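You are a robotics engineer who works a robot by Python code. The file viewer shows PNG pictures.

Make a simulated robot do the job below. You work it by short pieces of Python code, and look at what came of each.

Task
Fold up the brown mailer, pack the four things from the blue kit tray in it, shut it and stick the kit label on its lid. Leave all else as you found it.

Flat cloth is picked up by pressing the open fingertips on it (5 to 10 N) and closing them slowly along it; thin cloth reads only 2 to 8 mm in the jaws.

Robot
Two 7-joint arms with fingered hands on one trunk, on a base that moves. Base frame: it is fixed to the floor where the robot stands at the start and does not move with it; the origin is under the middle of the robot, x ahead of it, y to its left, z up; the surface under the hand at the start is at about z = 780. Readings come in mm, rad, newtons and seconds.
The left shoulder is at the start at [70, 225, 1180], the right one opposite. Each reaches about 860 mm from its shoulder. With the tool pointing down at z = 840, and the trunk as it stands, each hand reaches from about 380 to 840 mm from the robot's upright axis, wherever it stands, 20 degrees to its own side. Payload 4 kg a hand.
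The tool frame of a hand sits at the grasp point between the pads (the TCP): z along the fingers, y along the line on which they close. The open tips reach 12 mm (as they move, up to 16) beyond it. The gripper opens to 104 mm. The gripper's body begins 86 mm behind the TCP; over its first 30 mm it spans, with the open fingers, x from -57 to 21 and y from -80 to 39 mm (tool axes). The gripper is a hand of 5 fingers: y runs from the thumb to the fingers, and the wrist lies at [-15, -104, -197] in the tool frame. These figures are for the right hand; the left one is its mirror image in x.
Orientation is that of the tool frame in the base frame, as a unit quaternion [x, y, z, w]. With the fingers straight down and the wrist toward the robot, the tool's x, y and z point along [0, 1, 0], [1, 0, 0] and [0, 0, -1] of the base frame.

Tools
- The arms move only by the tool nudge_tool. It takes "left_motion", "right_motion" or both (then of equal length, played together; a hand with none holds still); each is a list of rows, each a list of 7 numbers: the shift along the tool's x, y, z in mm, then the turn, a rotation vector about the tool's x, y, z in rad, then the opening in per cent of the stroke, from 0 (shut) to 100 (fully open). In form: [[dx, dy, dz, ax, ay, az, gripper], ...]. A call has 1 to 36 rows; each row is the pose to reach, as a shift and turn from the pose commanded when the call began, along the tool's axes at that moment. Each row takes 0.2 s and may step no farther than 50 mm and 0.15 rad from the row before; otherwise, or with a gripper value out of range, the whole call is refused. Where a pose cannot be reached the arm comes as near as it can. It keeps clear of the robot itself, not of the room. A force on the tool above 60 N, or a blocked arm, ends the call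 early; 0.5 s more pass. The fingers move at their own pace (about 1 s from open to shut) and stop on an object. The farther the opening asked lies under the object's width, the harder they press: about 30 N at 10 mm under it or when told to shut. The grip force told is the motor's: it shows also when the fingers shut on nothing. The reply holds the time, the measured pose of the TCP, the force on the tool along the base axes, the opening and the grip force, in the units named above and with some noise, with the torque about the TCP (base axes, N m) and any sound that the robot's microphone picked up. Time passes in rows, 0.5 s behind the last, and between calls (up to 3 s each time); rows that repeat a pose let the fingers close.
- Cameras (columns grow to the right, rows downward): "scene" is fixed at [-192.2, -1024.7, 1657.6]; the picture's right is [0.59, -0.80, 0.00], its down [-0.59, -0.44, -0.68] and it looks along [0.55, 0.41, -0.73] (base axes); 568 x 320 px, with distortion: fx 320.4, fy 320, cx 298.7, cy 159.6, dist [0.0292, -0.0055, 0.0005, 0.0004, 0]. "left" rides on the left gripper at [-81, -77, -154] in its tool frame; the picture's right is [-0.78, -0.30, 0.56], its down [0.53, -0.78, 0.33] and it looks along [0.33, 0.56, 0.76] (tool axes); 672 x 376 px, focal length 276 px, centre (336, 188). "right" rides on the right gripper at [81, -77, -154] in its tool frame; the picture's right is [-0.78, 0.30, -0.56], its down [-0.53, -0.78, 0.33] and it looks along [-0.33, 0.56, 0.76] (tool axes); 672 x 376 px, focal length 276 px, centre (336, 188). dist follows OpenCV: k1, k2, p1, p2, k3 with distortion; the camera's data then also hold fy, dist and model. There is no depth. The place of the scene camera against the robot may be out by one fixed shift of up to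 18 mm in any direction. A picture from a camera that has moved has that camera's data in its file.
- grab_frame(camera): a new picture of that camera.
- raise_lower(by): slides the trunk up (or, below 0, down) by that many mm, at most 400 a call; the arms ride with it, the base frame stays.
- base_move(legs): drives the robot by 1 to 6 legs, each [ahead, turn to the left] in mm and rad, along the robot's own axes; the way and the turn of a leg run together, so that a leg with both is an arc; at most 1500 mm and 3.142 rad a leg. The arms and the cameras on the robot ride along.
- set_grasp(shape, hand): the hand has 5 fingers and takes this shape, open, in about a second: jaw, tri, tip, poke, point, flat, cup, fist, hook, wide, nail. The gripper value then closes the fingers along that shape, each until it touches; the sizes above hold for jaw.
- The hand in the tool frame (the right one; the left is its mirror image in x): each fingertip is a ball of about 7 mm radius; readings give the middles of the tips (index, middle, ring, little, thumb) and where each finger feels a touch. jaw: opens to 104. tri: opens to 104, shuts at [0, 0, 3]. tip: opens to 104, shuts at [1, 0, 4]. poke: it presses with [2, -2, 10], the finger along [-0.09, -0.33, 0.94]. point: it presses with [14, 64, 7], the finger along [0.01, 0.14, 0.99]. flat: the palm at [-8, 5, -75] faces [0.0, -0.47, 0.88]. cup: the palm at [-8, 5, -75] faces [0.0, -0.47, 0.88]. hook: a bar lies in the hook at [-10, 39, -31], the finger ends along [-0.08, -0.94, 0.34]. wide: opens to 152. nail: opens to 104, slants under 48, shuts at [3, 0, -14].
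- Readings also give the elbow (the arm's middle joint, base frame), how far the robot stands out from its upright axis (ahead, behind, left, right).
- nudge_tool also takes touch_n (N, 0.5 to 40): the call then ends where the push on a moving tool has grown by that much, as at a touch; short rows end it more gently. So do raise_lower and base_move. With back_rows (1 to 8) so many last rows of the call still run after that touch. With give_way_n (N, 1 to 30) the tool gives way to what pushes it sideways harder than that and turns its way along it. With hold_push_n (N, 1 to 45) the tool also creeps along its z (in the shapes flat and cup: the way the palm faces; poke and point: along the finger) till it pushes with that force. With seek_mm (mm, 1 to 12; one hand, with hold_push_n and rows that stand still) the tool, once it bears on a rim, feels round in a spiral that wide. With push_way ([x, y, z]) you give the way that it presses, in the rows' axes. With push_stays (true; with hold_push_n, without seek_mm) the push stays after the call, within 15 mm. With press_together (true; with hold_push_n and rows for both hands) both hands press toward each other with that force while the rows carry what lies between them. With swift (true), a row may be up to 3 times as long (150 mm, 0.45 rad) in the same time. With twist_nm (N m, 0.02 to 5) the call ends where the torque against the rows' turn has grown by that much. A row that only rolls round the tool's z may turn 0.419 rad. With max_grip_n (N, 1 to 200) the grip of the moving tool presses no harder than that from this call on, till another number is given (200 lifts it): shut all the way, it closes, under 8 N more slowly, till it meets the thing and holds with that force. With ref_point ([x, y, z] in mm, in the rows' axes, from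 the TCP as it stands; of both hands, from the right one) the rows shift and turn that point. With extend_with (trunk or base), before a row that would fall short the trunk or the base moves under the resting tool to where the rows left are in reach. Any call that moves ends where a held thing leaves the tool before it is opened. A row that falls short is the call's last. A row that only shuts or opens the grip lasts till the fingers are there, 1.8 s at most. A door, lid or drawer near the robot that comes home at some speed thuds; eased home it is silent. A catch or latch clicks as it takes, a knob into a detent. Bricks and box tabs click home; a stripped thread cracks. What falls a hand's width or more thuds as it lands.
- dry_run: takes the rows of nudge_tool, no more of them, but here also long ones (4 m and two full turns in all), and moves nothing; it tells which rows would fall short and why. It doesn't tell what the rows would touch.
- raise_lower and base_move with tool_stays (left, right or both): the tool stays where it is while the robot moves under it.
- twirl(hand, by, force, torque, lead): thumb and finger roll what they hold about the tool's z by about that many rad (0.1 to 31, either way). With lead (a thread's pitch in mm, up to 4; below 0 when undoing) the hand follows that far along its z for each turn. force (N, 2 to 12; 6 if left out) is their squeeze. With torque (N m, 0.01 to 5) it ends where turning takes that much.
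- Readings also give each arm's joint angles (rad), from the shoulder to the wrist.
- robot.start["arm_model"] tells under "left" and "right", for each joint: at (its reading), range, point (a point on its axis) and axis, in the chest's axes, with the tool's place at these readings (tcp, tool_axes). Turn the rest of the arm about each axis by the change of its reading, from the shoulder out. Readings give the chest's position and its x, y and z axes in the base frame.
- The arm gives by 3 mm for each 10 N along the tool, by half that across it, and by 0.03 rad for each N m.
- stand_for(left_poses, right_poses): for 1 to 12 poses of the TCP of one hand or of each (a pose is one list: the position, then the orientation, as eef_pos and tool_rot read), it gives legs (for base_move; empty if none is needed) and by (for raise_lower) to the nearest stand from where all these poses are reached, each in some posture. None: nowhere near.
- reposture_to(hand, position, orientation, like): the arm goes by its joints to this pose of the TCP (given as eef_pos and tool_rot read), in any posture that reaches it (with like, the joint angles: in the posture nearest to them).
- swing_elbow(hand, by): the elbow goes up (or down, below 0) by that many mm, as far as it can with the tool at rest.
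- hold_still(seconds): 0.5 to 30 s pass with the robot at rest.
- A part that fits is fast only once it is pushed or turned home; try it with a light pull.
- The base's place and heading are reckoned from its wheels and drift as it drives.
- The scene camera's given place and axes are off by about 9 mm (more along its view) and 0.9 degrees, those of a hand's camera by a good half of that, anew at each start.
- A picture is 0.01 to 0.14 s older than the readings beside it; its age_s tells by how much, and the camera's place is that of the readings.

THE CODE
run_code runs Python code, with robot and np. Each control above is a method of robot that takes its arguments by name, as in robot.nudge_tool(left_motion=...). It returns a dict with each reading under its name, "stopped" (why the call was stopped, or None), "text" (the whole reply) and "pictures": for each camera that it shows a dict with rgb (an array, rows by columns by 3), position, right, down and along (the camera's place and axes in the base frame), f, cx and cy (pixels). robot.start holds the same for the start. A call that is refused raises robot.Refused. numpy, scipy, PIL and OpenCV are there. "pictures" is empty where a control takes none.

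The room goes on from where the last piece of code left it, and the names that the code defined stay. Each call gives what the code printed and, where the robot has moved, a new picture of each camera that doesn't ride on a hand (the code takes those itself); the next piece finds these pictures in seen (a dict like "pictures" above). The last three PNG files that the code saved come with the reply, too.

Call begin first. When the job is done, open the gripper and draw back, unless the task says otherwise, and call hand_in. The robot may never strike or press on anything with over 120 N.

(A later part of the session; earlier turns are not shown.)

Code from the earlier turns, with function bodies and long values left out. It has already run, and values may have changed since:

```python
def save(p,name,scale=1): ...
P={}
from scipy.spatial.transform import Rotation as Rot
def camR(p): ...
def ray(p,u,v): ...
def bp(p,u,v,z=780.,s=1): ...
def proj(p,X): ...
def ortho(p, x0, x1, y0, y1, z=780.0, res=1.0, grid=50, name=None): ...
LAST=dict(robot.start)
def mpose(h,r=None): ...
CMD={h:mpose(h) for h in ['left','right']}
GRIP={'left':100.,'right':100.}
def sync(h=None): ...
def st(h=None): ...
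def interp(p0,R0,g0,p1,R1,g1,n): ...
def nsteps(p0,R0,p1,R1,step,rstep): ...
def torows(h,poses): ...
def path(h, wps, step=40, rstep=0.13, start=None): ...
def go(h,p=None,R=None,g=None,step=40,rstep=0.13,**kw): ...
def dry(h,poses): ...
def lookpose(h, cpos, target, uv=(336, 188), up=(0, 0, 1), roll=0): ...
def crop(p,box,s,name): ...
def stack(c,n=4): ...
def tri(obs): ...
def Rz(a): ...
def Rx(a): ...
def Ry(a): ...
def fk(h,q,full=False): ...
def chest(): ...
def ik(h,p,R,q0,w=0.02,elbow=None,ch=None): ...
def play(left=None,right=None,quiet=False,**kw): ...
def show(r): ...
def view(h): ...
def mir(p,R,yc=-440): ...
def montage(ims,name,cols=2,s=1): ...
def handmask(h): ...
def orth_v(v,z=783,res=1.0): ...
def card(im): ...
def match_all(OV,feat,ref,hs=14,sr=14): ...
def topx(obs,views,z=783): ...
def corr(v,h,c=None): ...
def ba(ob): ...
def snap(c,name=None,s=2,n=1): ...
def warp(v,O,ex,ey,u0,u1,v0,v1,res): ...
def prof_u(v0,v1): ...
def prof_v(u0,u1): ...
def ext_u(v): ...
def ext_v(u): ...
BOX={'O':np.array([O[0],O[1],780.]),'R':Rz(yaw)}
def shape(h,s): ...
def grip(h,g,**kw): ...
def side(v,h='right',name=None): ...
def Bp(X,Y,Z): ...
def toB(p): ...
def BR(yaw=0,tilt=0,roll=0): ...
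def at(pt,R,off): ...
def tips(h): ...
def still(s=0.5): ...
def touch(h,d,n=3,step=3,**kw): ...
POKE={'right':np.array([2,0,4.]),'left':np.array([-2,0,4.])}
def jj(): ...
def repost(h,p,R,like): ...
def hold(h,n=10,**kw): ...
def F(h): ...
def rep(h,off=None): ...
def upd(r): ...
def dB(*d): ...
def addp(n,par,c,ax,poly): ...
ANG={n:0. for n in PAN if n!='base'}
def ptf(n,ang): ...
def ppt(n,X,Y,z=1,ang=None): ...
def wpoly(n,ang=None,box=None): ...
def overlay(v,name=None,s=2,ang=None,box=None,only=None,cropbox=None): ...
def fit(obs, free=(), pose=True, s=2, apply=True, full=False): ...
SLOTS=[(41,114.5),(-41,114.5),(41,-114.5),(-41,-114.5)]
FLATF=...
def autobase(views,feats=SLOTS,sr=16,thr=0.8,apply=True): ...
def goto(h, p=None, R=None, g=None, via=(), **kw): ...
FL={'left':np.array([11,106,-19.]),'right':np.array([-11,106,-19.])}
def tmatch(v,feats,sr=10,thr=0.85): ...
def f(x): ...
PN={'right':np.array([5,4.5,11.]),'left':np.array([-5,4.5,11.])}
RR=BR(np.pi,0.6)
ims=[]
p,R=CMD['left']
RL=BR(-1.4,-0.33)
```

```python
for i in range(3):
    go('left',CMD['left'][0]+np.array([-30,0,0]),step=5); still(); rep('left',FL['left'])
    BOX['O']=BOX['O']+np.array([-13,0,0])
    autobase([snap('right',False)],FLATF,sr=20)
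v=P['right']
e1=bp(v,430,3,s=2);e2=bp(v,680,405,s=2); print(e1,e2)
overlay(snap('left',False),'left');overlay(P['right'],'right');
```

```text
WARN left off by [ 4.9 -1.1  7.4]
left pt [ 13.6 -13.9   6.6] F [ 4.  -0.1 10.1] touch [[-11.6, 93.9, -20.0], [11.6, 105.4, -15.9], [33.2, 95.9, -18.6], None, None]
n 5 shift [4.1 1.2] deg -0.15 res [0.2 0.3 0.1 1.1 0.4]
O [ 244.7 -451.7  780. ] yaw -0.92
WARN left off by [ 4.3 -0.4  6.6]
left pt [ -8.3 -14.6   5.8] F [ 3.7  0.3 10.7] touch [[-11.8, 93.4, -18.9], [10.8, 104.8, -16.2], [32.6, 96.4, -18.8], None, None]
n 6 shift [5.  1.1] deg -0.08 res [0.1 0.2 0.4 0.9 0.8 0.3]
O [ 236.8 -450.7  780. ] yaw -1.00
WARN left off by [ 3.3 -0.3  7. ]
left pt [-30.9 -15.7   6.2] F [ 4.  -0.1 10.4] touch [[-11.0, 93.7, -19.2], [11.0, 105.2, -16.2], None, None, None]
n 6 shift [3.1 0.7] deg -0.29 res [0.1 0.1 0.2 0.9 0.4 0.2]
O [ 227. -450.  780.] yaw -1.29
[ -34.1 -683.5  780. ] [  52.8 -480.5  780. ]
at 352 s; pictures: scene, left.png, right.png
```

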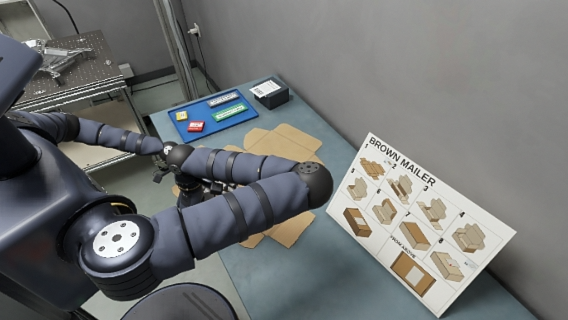

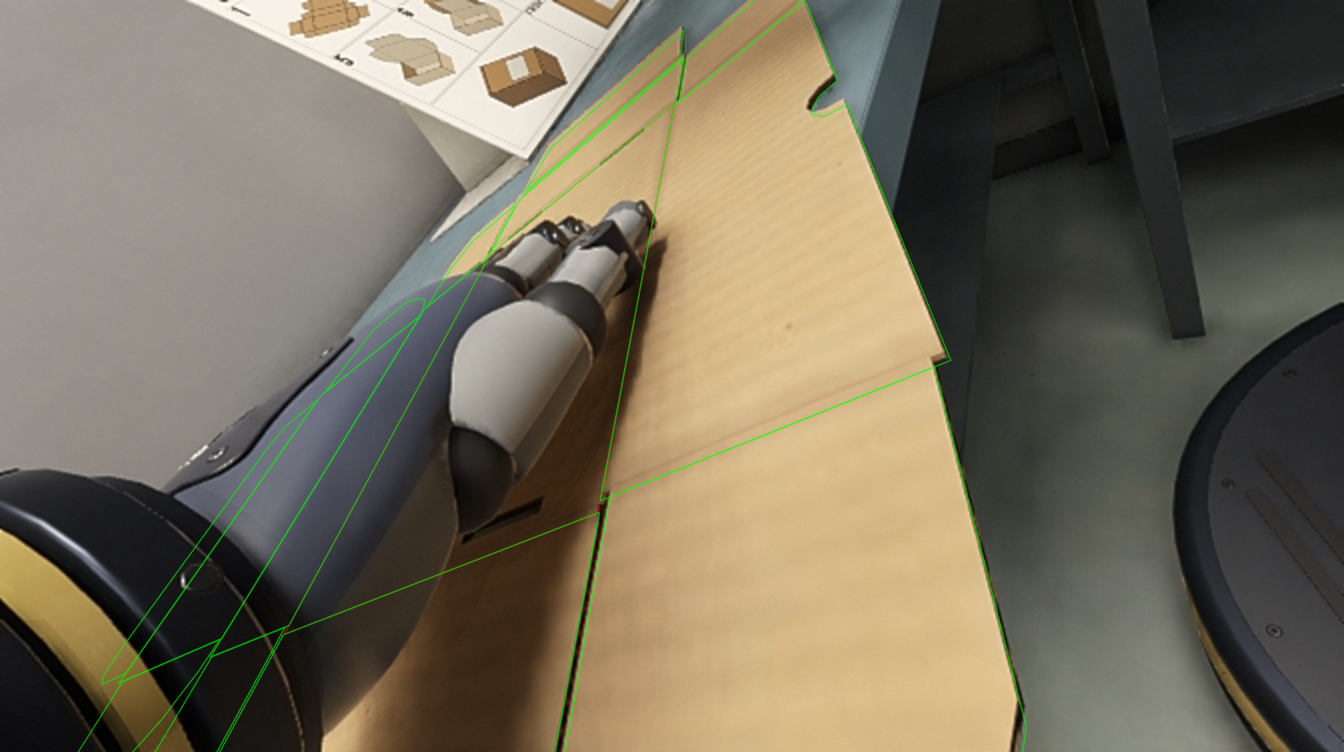

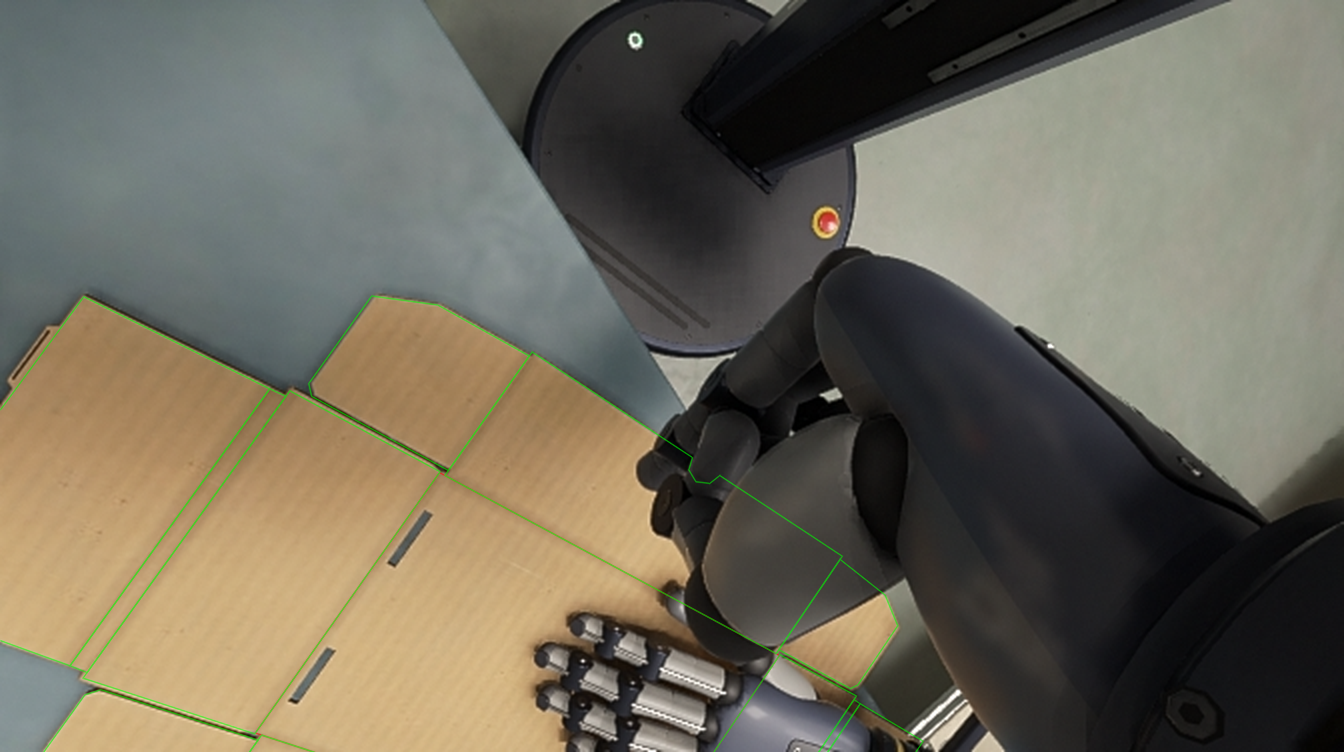

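```python
def play(left=None,right=None,quiet=False,**kw):
    seqs={h:s for h,s in (('left',left),('right',right)) if s}
    n=max(len(s) for s in seqs.values())
    for h in seqs: seqs[h]=list(seqs[h])+[seqs[h][-1]]*(n-len(seqs[h]))
    for i in range(0,n,36):
        args={h+'_motion':torows(h,s[i:i+36]) for h,s in seqs.items()}
        r=upd(robot.nudge_tool(**args,**kw))
        for h,s in seqs.items():
            e=s[i:i+36][-1]; CMD[h]=(e[0].copy(),e[1].copy()); GRIP[h]=e[2]
        extra=[l for l in r['text'].split('\n') if 'joints allow a turn' not in l and not any(l.startswith(k) for k in ('left_','right_','time_s','trunk travel','robot x','stands out','chest '))]
        if extra and not quiet: print('>>',' | '.join(extra)[:400])
        short='out of reach' in r['text']
        r['bad']=bool(r['stopped'] or short)
        if r['stopped']: sync()
        if r['bad'] or any(k in kw for k in('hold_push_n','give_way_n')):
            for h in seqs: sync(h)
            if r['bad']: break
        else:
            for h in seqs:
                p,R=mpose(h)
                if np.linalg.norm(p-CMD[h][0])>9: print('WARN',h,'off by',p-CMD[h][0])
    return r
def liftoff(h,d=(0,0,45)):
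    r=go(h,CMD[h][0]+np.array(d,float),step=15); still(); sync(h); return r
liftoff('left',(0,0,110)); shape('left','poke')
RL=BR(-np.pi,0.6)
goto('left',at(Bp(-180,170,120),BR(-2.2,0.4),PN['left']),BR(-2.2,0.4))
RR=BR(1.5,-0.1)
r=goto('right',at(Bp(-10,-40,16),RR,POKE['right']),RR,via=[(Bp(-120,-90,150),BR(2.3,0.3),None),(at(Bp(-10,-40,90),RR,POKE['right']),RR,None)])
hold('right',15); rep('right',POKE['right'])
r=goto('left',at(Bp(-175,95,40),RL,PN['left']),RL); jj()
overlay(snap('left',False),'left');overlay(snap('right',False),'right');
```

```text
right pt [ -9.3 -42.3   9.2] F [-1.   0.8  9.6] touch [[5.7, 3.1, 9.4], None, None, None, None]
left [1.21, 0.511, -1.815, 2.358, 1.094, -1.494, -1.241] elbow [115.2, -74.1, 1081.0]
right [1.094, 0.702, -1.595, 1.703, 1.653, -0.661, -0.738] elbow [53.1, -862.5, 1067.6]
at 368 s; pictures: scene, left.png, right.png
```

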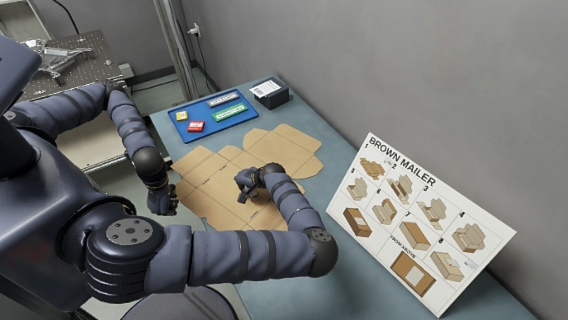

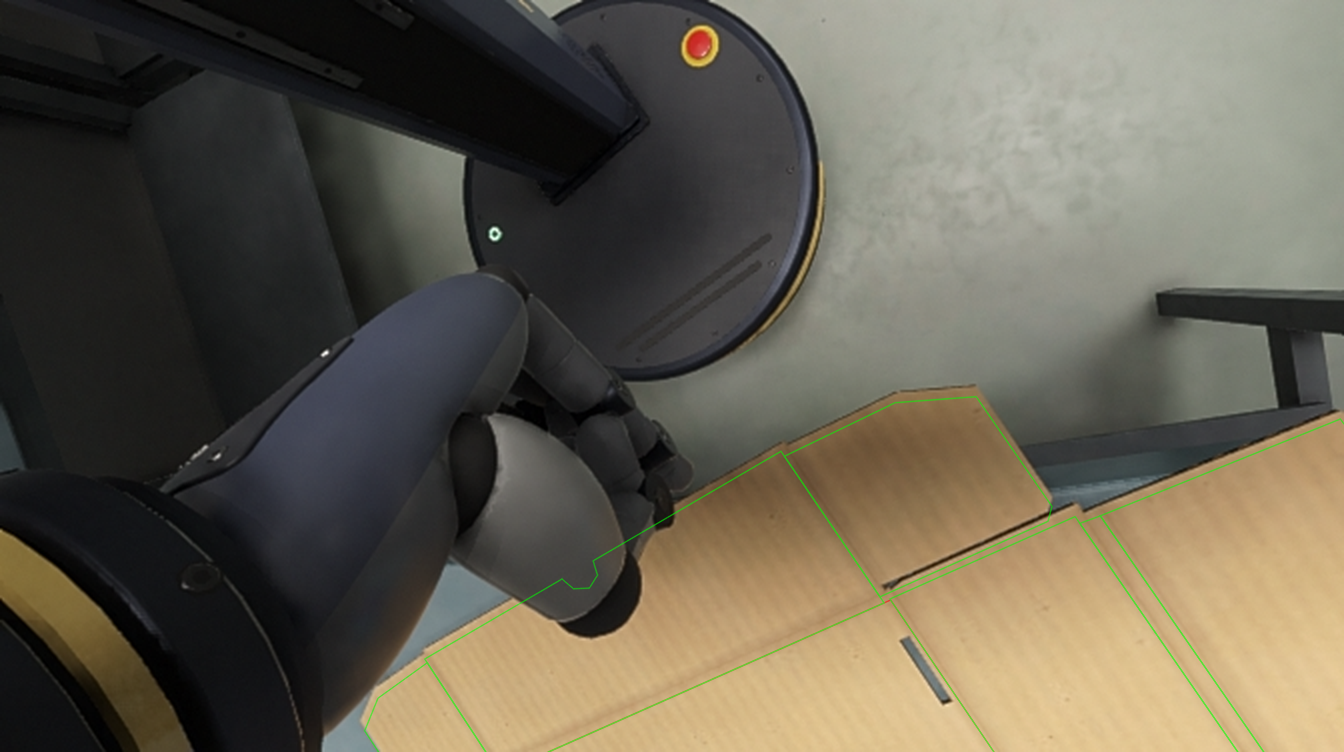

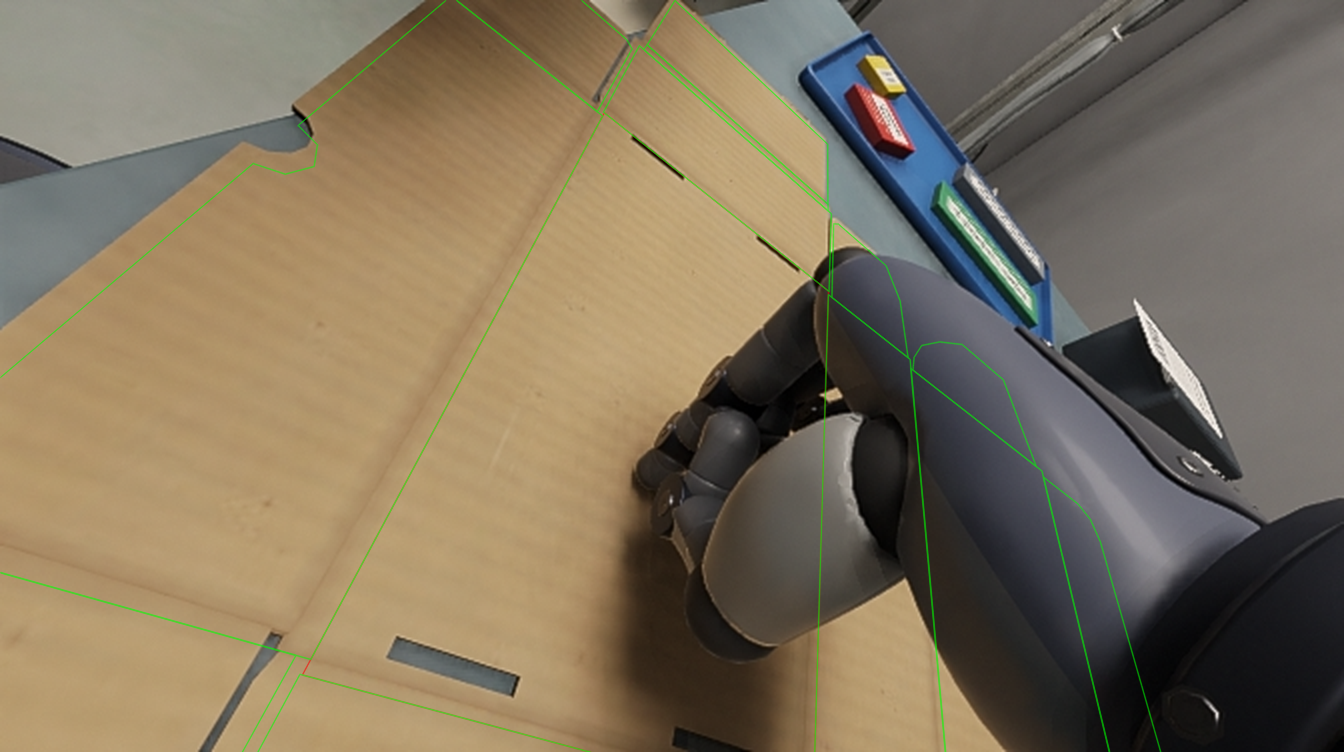

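```python
autobase([P['left'],P['right']],FLATF,sr=12)
def under(n,X,Y,a,d=8.5,ang=None):
    # centre of a fingertip that touches the outer face of panel n at flat coords X,Y, when n is at angle a
    an=dict(ang or ANG); an[n]=a; return Bp(*ppt(n,X,Y,1-d,an))
RL=BR(-np.pi,0.6); K=POKE['left']
play(left=path('left',[(at(Bp(-172,95,-14),RL,K),RL,None),(at(Bp(-146,95,-14),RL,K),RL,None)],step=10)); still(); rep('left',K)
for a in [10,25,50]:
    a0=ANG['F']
    play(left=path('left',[(at(under('F',-144,95,b),RL,K),RL,None) for b in np.linspace(a0,a,4)],step=6)); still(); ANG['F']=a; print(a,end=' ');rep('left',K)
overlay(snap('left',False),'left');overlay(snap('right',False),'right');
```

```text
n 7 shift [-4.7  2. ] deg -0.09 res [0.5 0.8 0.2 0.8 0.1 0.6 0.9]
O [ 222.3 -447.9  780. ] yaw -1.38
left pt [-148.2   95.3  -15.3] F [ 0.1  0.2 -0.1] touch None
10 left pt [-147.6   95.7    2.9] F [-1.3 -0.1 -2.2] touch [[-3.3, -2.0, -5.0], None, None, None, None]
25 left pt [-145.1   96.1   17.6] F [-0.6  0.7 -3.3] touch [[-2.5, -2.1, -1.9], None, None, None, None]
50 left pt [-129.5   94.6   41.5] F [-2.1  2.4 -3.7] touch [[-1.8, -1.5, -0.1], None, None, None, None]
at 378 s; pictures: scene, left.png, right.png
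```

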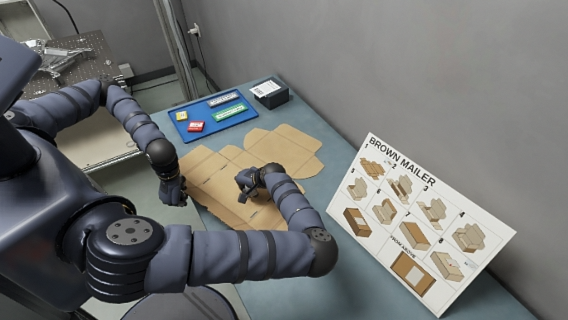

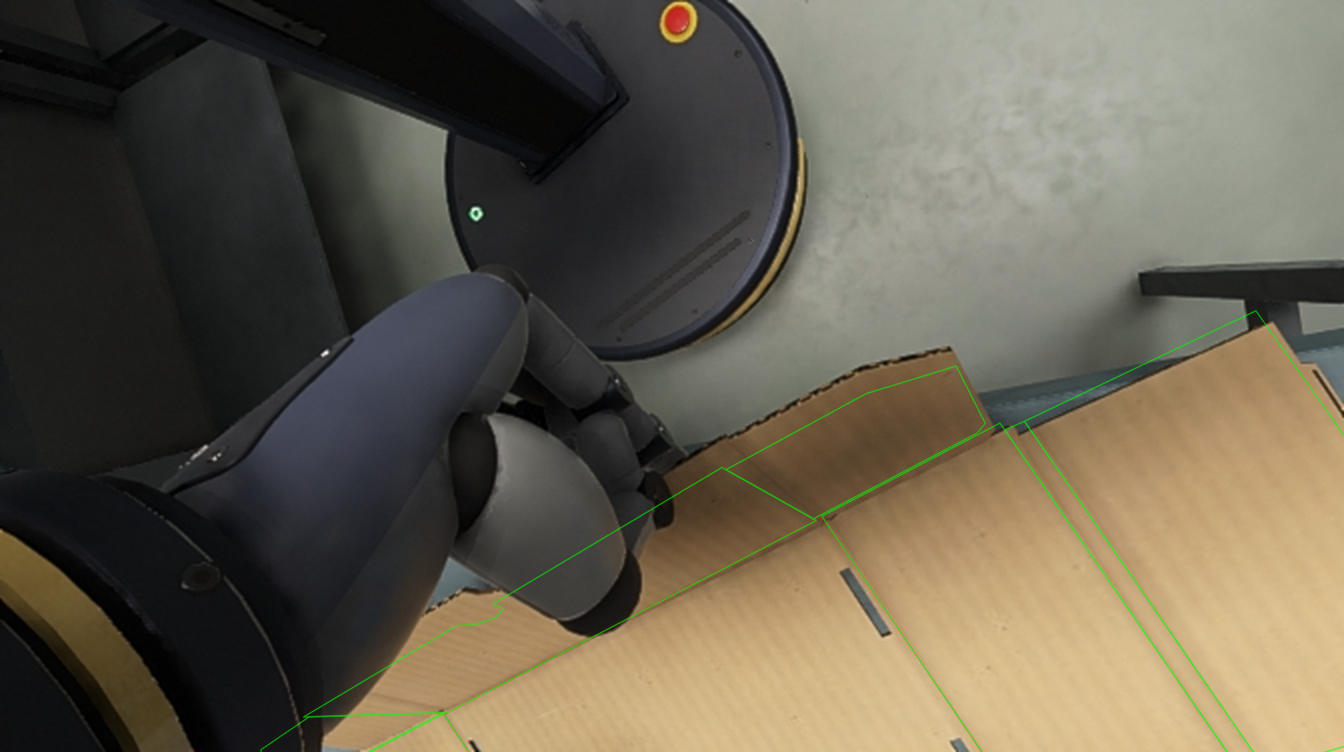

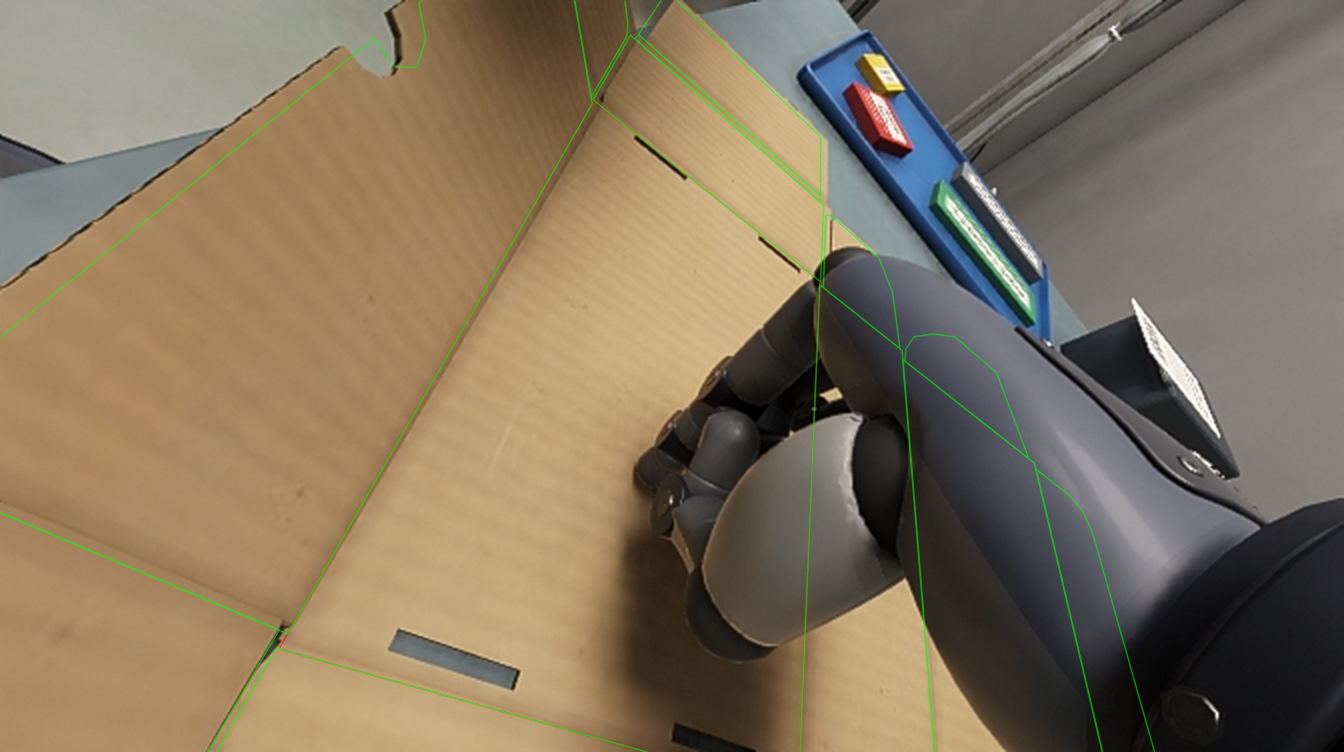

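```python
fit([(P['right'],'F',-153,-10.5,342,47),(P['right'],'F',(-153,-117),(-153,0),2,288),(P['left'],'F',-153,117.5,725,437)],['F'],pose=False)
go('left',CMD['left'][0]+dB(-45,0,0),step=8); still(); rep('left',K)
overlay(snap('left',False),'left');overlay(snap('right',False),'right');
```

```text
d [ 0.  0. -0. -0. -0. -0.] yaw -1.4 {'F': np.float64(42.9)} res [-1.7 -3.5 -0.6 -5.6  3.1]
left pt [-174.6   95.5   44.5] F [ 0.3 -0.1  0.4] touch None
at 380 s; pictures: scene, left.png, right.png
```

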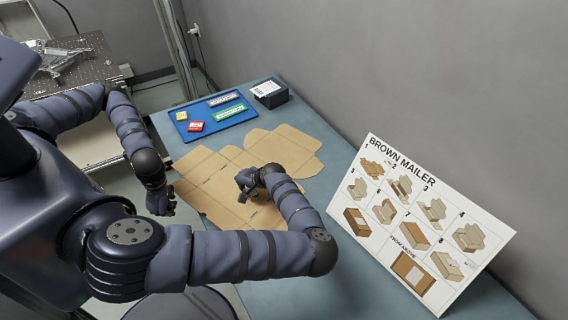

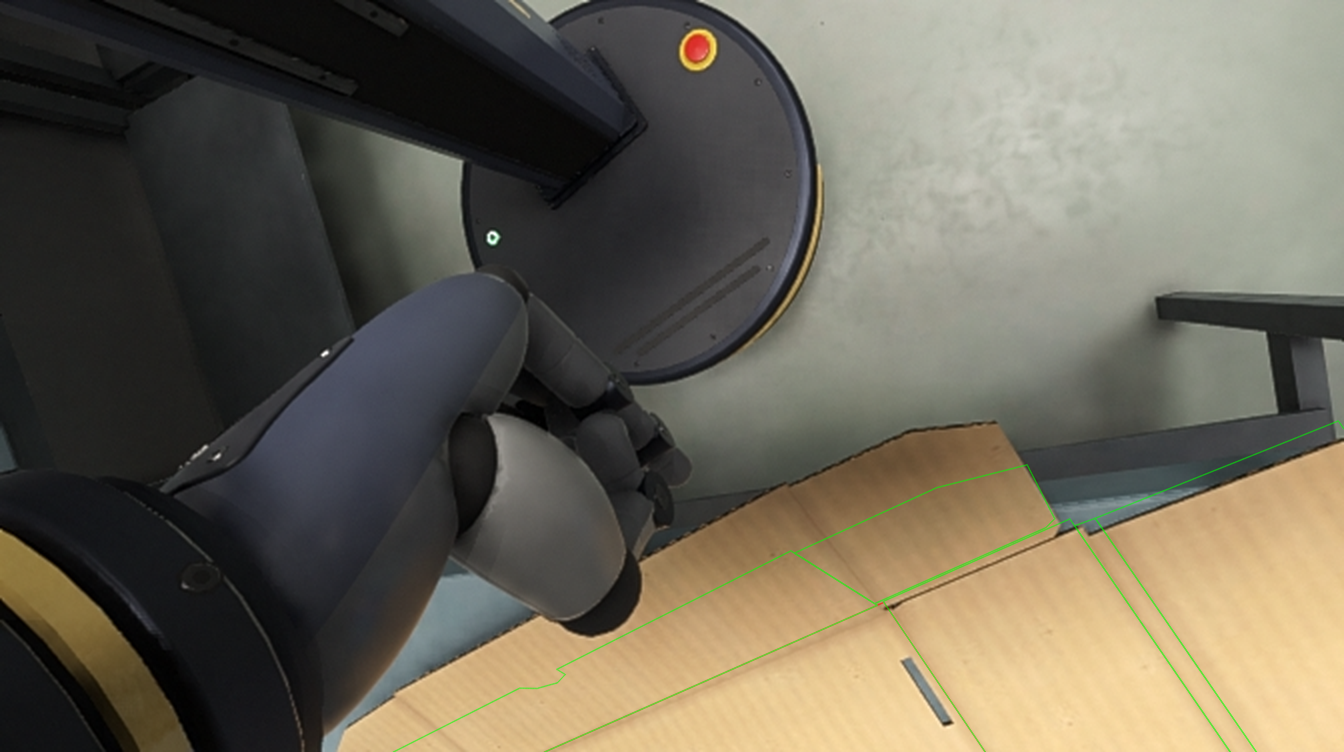

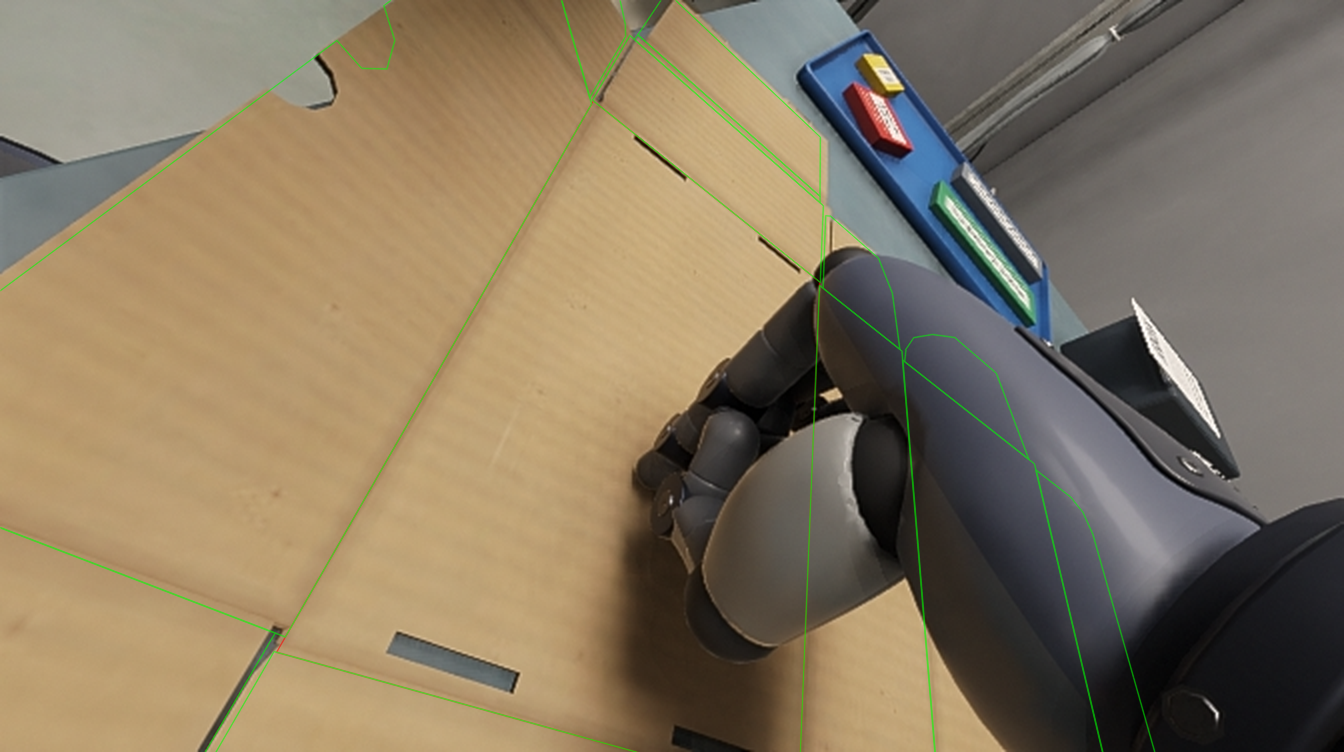

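```python
autobase([P['left'],P['right']],SLOTS+[(-72,275),(79,120)],sr=12)
fit([(P['right'],'F',-153,-10.5,270,90),(P['right'],'F',-153,10.5,315,56),(P['left'],'F',-153,117.5,787,485),(P['left'],'F',-153,-117.5,397,691)],['F'],pose=False)
```

```text
too few [[-41.  114.5]] [[-38. 115.]]
d [ 0.  0. -0. -0.  0. -0.] yaw -1.4 {'F': np.float64(19.2)} res [-8.2 -3.5 -5.7 -4.3 -7.5 -2.  -5.4  3.4]
at 380 s; pictures: none, as the robot has not moved
```

```python
BOX['O']=Bp(3,0.5,0)
fit([(P['right'],'F',-153,-10.5,270,90),(P['right'],'F',-153,10.5,315,56),(P['left'],'F',-153,117.5,787,485),(P['left'],'F',-153,-117.5,397,691)],['F'],pose=False)
RL=BR(-1.0,0.3)
goto('left',Bp(60,260,220),RL,via=[(Bp(-170,170,150),BR(-2.4,0.5),None)])
liftoff('right',(0,0,60))
RR=BR(1.2,0.0); KR=POKE['right']
goto('right',at(Bp(-135,-50,45),RR,KR),RR)
go('right',at(Bp(-137,-50,8),RR,KR),RR,step=4); still(); rep('right',KR); jj()
overlay(snap('left',False),'left');overlay(snap('right',False),'right');
```

```text
d [ 0.  0. -0. -0.  0. -0.] yaw -1.4 {'F': np.float64(18.0)} res [-2.3  1.7 -0.7  0.7 -4.8 -0.2 -2.7  4.3]
WARN right off by [  0.2  -2.3 -13.5]
right pt [-138.1  -49.1   13. ] F [-1.1 -0.6  2.5] touch [[4.6, 3.1, 11.2], None, None, None, None]
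left [1.454, 0.99, -1.337, 1.714, 1.625, -1.379, -0.288] elbow [41.1, 47.5, 1174.8]
right [0.927, 0.836, -1.637, 2.241, 0.663, -0.815, 0.375] elbow [8.5, -896.3, 1050.4]
at 391 s; pictures: scene, left.png, right.png
```

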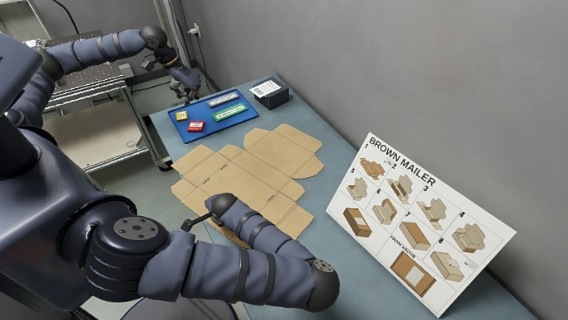

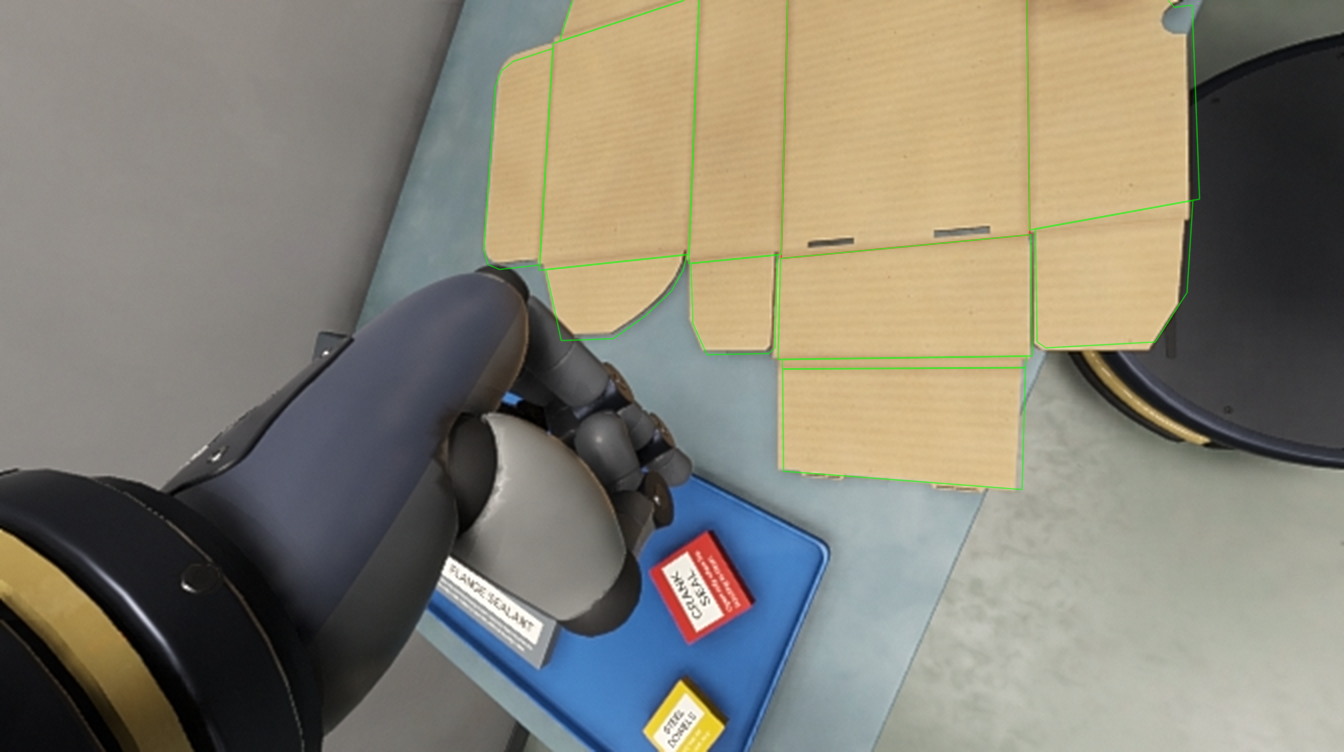

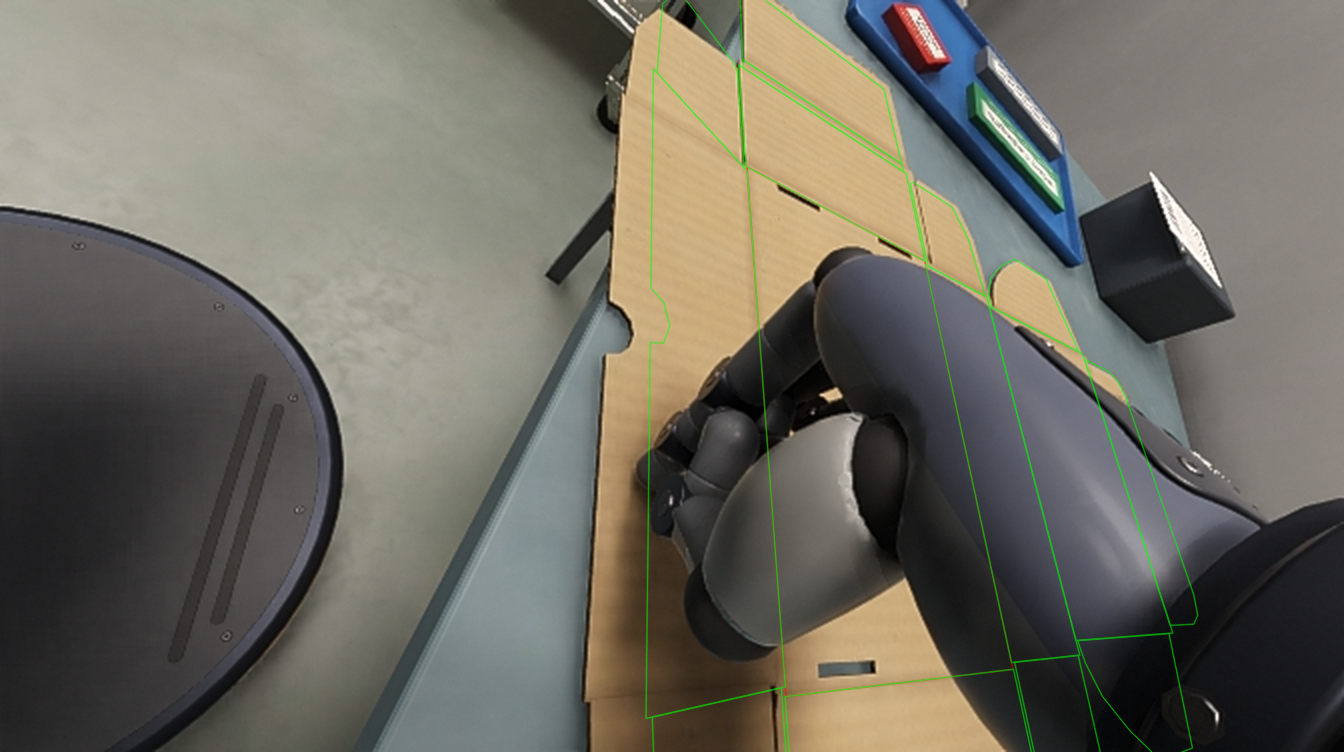

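```python
liftoff('right',(0,0,50))
a=snap('right',False); b=snap('left',False)
autobase([a,b],[f for f in FLATF if f[0]>-80],sr=12)
RR=BR(1.5,-0.1)
r=goto('right',at(Bp(-15,-25,16),RR,KR),RR,via=[(at(Bp(-15,-25,60),RR,KR),RR,None)])
hold('right',15)
RL=BR(-np.pi,0.6); K=POKE['left']
goto('left',at(Bp(-172,90,40),RL,K),RL,via=[(Bp(-170,170,150),BR(-2.4,0.5),None)])
play(left=path('left',[(at(Bp(-172,90,-5),RL,K),RL,None),(at(Bp(-146,90,-5),RL,K),RL,None)],step=10))
a0=10
for a in [30,50,64]:
    play(left=path('left',[(at(under('F',-144,90,b),RL,K),RL,None) for b in np.linspace(a0,a,4)],step=6)); still(); a0=a; print(a,end=' ');rep('left',K)
ANG['F']=58
overlay(snap('right',False),'r1');
go('left',CMD['left'][0]+dB(-50,0,0),step=8); ANG['F']=32
overlay(snap('left',False),'left');overlay(snap('right',False),'right');
```

```text
n 12 shift [-0.6 -0.3] deg -0.54 res [1.  3.5 3.5 0.5 0.6 0.4 0.3 0.5 0.6 0.9 0.3 0.8]
O [ 224.7 -447.7  780. ] yaw -1.92
30 left pt [-138.7   90.    26.2] F [-0.9  1.  -2.5] touch [[-2.4, -1.6, -4.0], None, None, None, None]
50 left pt [-127.2   90.6   45. ] F [-1.7  1.2 -4.5] touch [[-2.7, -7.1, 1.9], None, None, None, None]
64 left pt [-113.5   90.4   55.9] F [-2.   0.5 -3.9] touch [[-2.3, -10.1, 0.8], None, None, None, None]
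at 412 s; pictures: scene, r1.png, left.png, right.png
```

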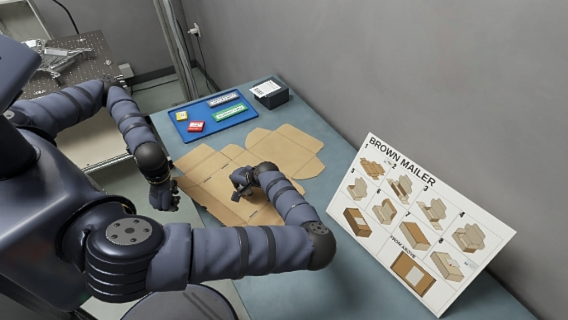

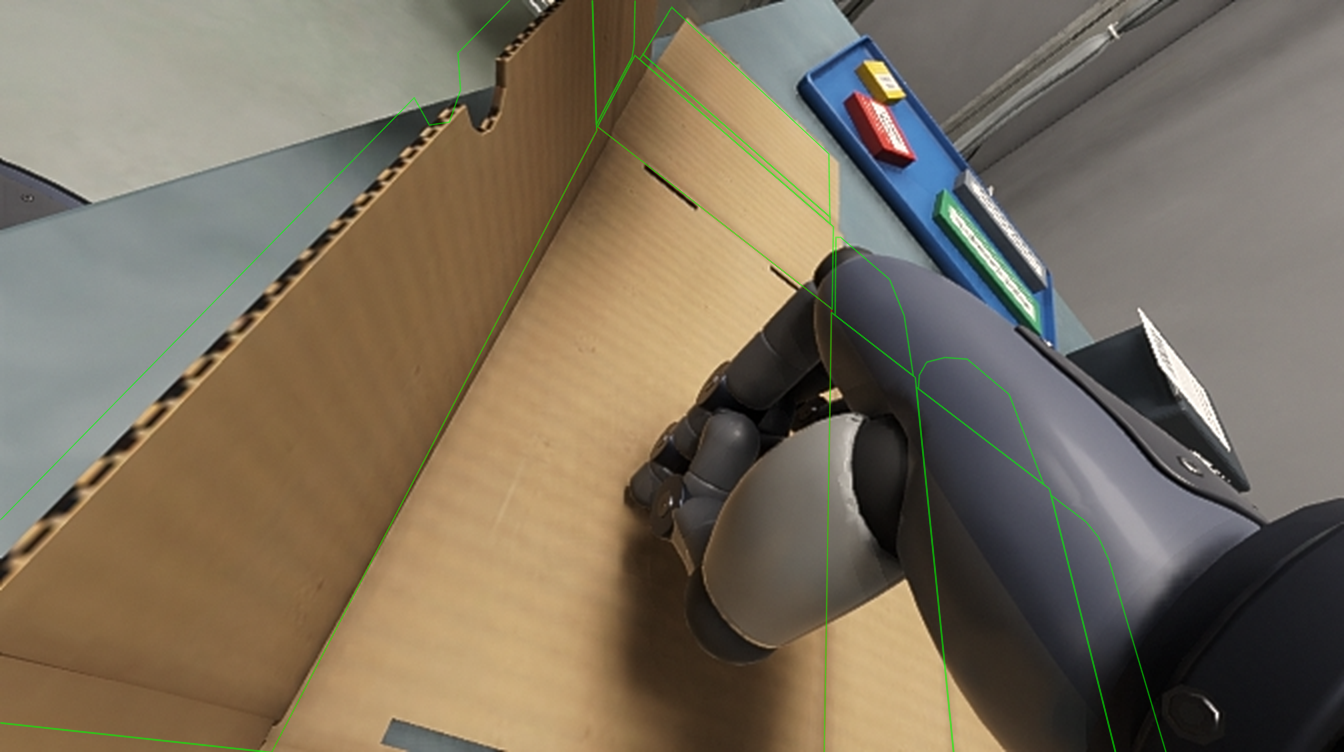

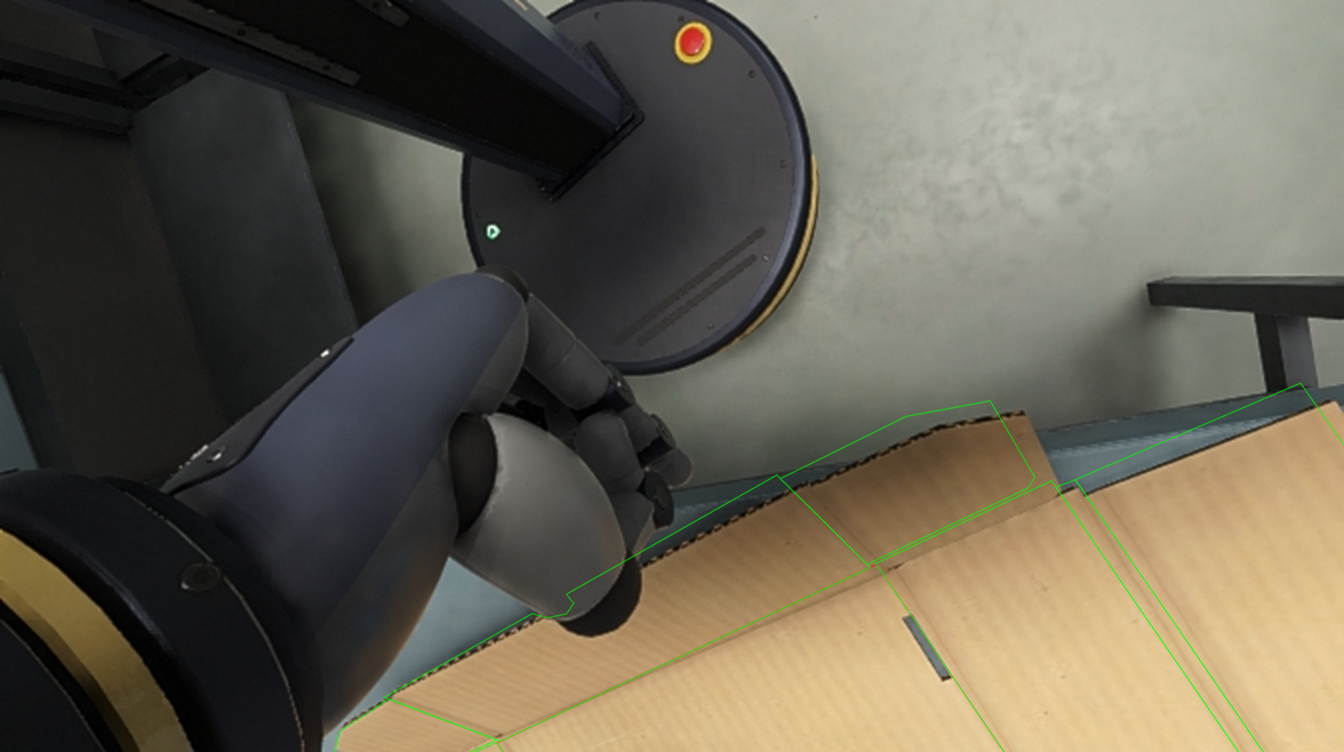

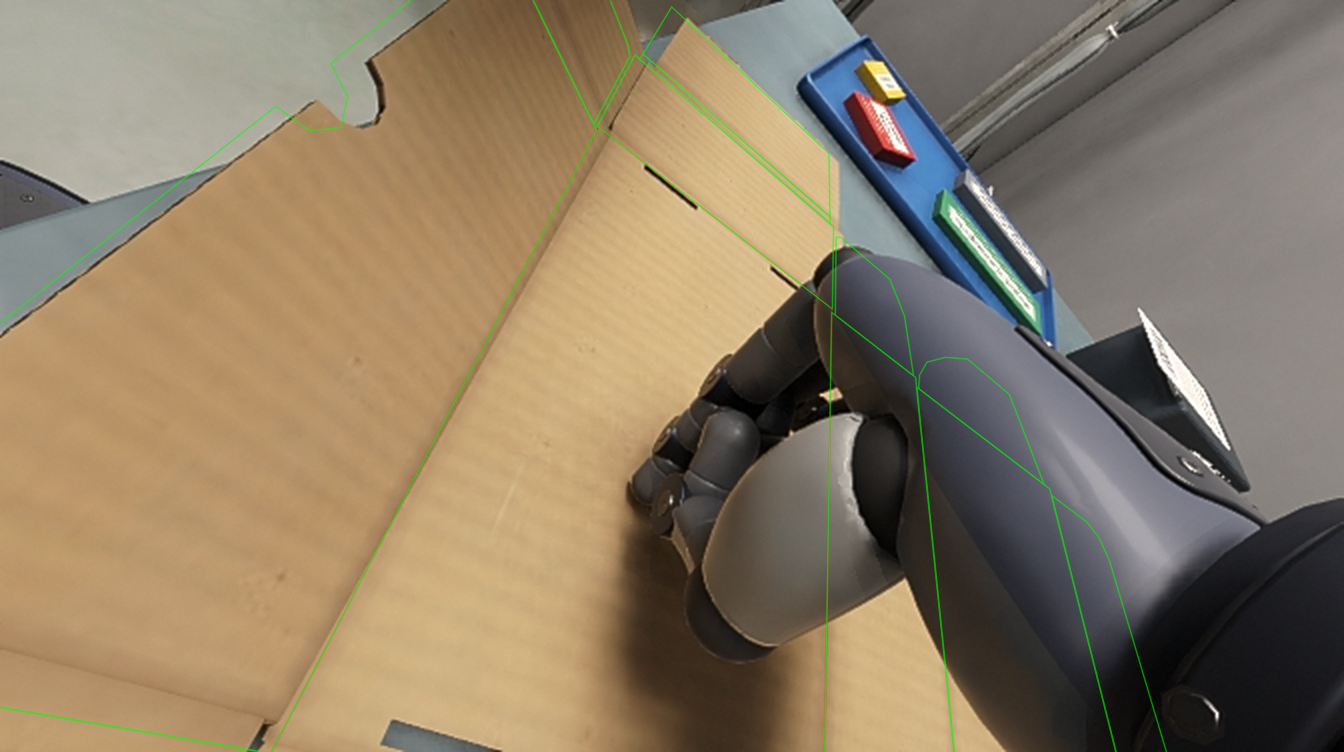

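```python
R_,L_=P['right'],P['left']
fit([(R_,'F',-153,-10.5,317,101),(R_,'F',-153,10.5,368,61),(L_,'F',-153,117.5,797,485),(L_,'F',-153,-117.5,392,697),(R_,'base',-79,-119,267,728),(L_,'base',-79,119,893,570),(L_,'Il',-72,275.5,1337,402),(R_,'Il',-72,275.5,686,18)],['F'])
fit([(R_,'F',-153,-10.5,464,106),(R_,'F',-153,10.5,500,58)],['F'],pose=False,apply=False)
print(LAST['right_fingertips'][0],F('right'))
```

```text
d [ 3.3  2.4 -3.  -0.   0.  -0. ] yaw -3.6 {'F': np.float64(33.6)} res [-1.3 -1.7 -0.9 -1.2  3.4  0.4 -0.8 -0.3  2.1  1.2 -1.5  0.5 -0.7  0.9  0.3 -0.5]
d [ 0. -0.  0. -0.  0. -0.] yaw -3.6 {'F': np.float64(61.8)} res [-0.2 -4.3  1.7 -0.9]
[5.0, -7.2, -0.3] [ 0.3 -1.7 15.9]
at 412 s; pictures: none, as the robot has not moved
```

```python
def lean(R,ax,a): return BOX['R']@Rot.from_rotvec(np.array(ax,float)*a).as_matrix()@BOX['R'].T@R
RL=lean(BR(np.pi/2,0.6),(0,1,0),-0.35)
wps=[(Bp(-170,170,150),BR(-2.4,0.5),None),(Bp(0,240,230),BR(-1.0,0.3),None),(Bp(120,250,200),BR(0.3,0.4),None),(at(Bp(240,215,130),RL,K),RL,None)]
r=play(left=path('left',wps)); st('left'); jj()
print(dry('left',[(at(Bp(255,165,40),RL,K),RL,100)])[:200])
liftoff('right',(0,0,80))
RR=BR(1.2,-0.1)
goto('right',at(Bp(-128,-35,60),RR,KR),RR)
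play(right=path('right',[(at(Bp(-130,-35,40),RR,KR),RR,None),(at(Bp(-137,-35,22),RR,KR),RR,None),(at(Bp(-138,-35,8),RR,KR),RR,None)],step=4)); still(); rep('right',KR)
overlay(snap('left',False),'left');overlay(snap('right',False),'right');
```

```text
left p [ 479.6 -244.8  913.6] err [ 1.3 -1.3  1.2] rerr 0.006 F [0.1, 0.4, 0.1] op 0.0 gf 0.1
left [1.33, 0.565, -1.379, 1.145, 1.14, -1.271, 2.136] elbow [122.4, -59.9, 1126.7]
right [1.108, 0.658, -1.632, 1.707, 1.597, -0.613, -0.653] elbow [63.1, -855.2, 1068.7]
every row is in reach
left fingertips at the last pose, as now bent (base frame): [[494.0, -296.0, 819.0], [470.0, -270.0, 856.0], [452.0, -267.0, 859.0], [439.0, -263.0, 861.0], [485.0, -274.0, 856.0
WARN right off by [-0.2 -5.2 -9.9]
right pt [-138.6  -33.8    9.8] F [-0.1 -0.7  2. ] touch [[5.0, 3.9, 10.2], None, None, None, None]
at 430 s; pictures: scene, left.png, right.png
```

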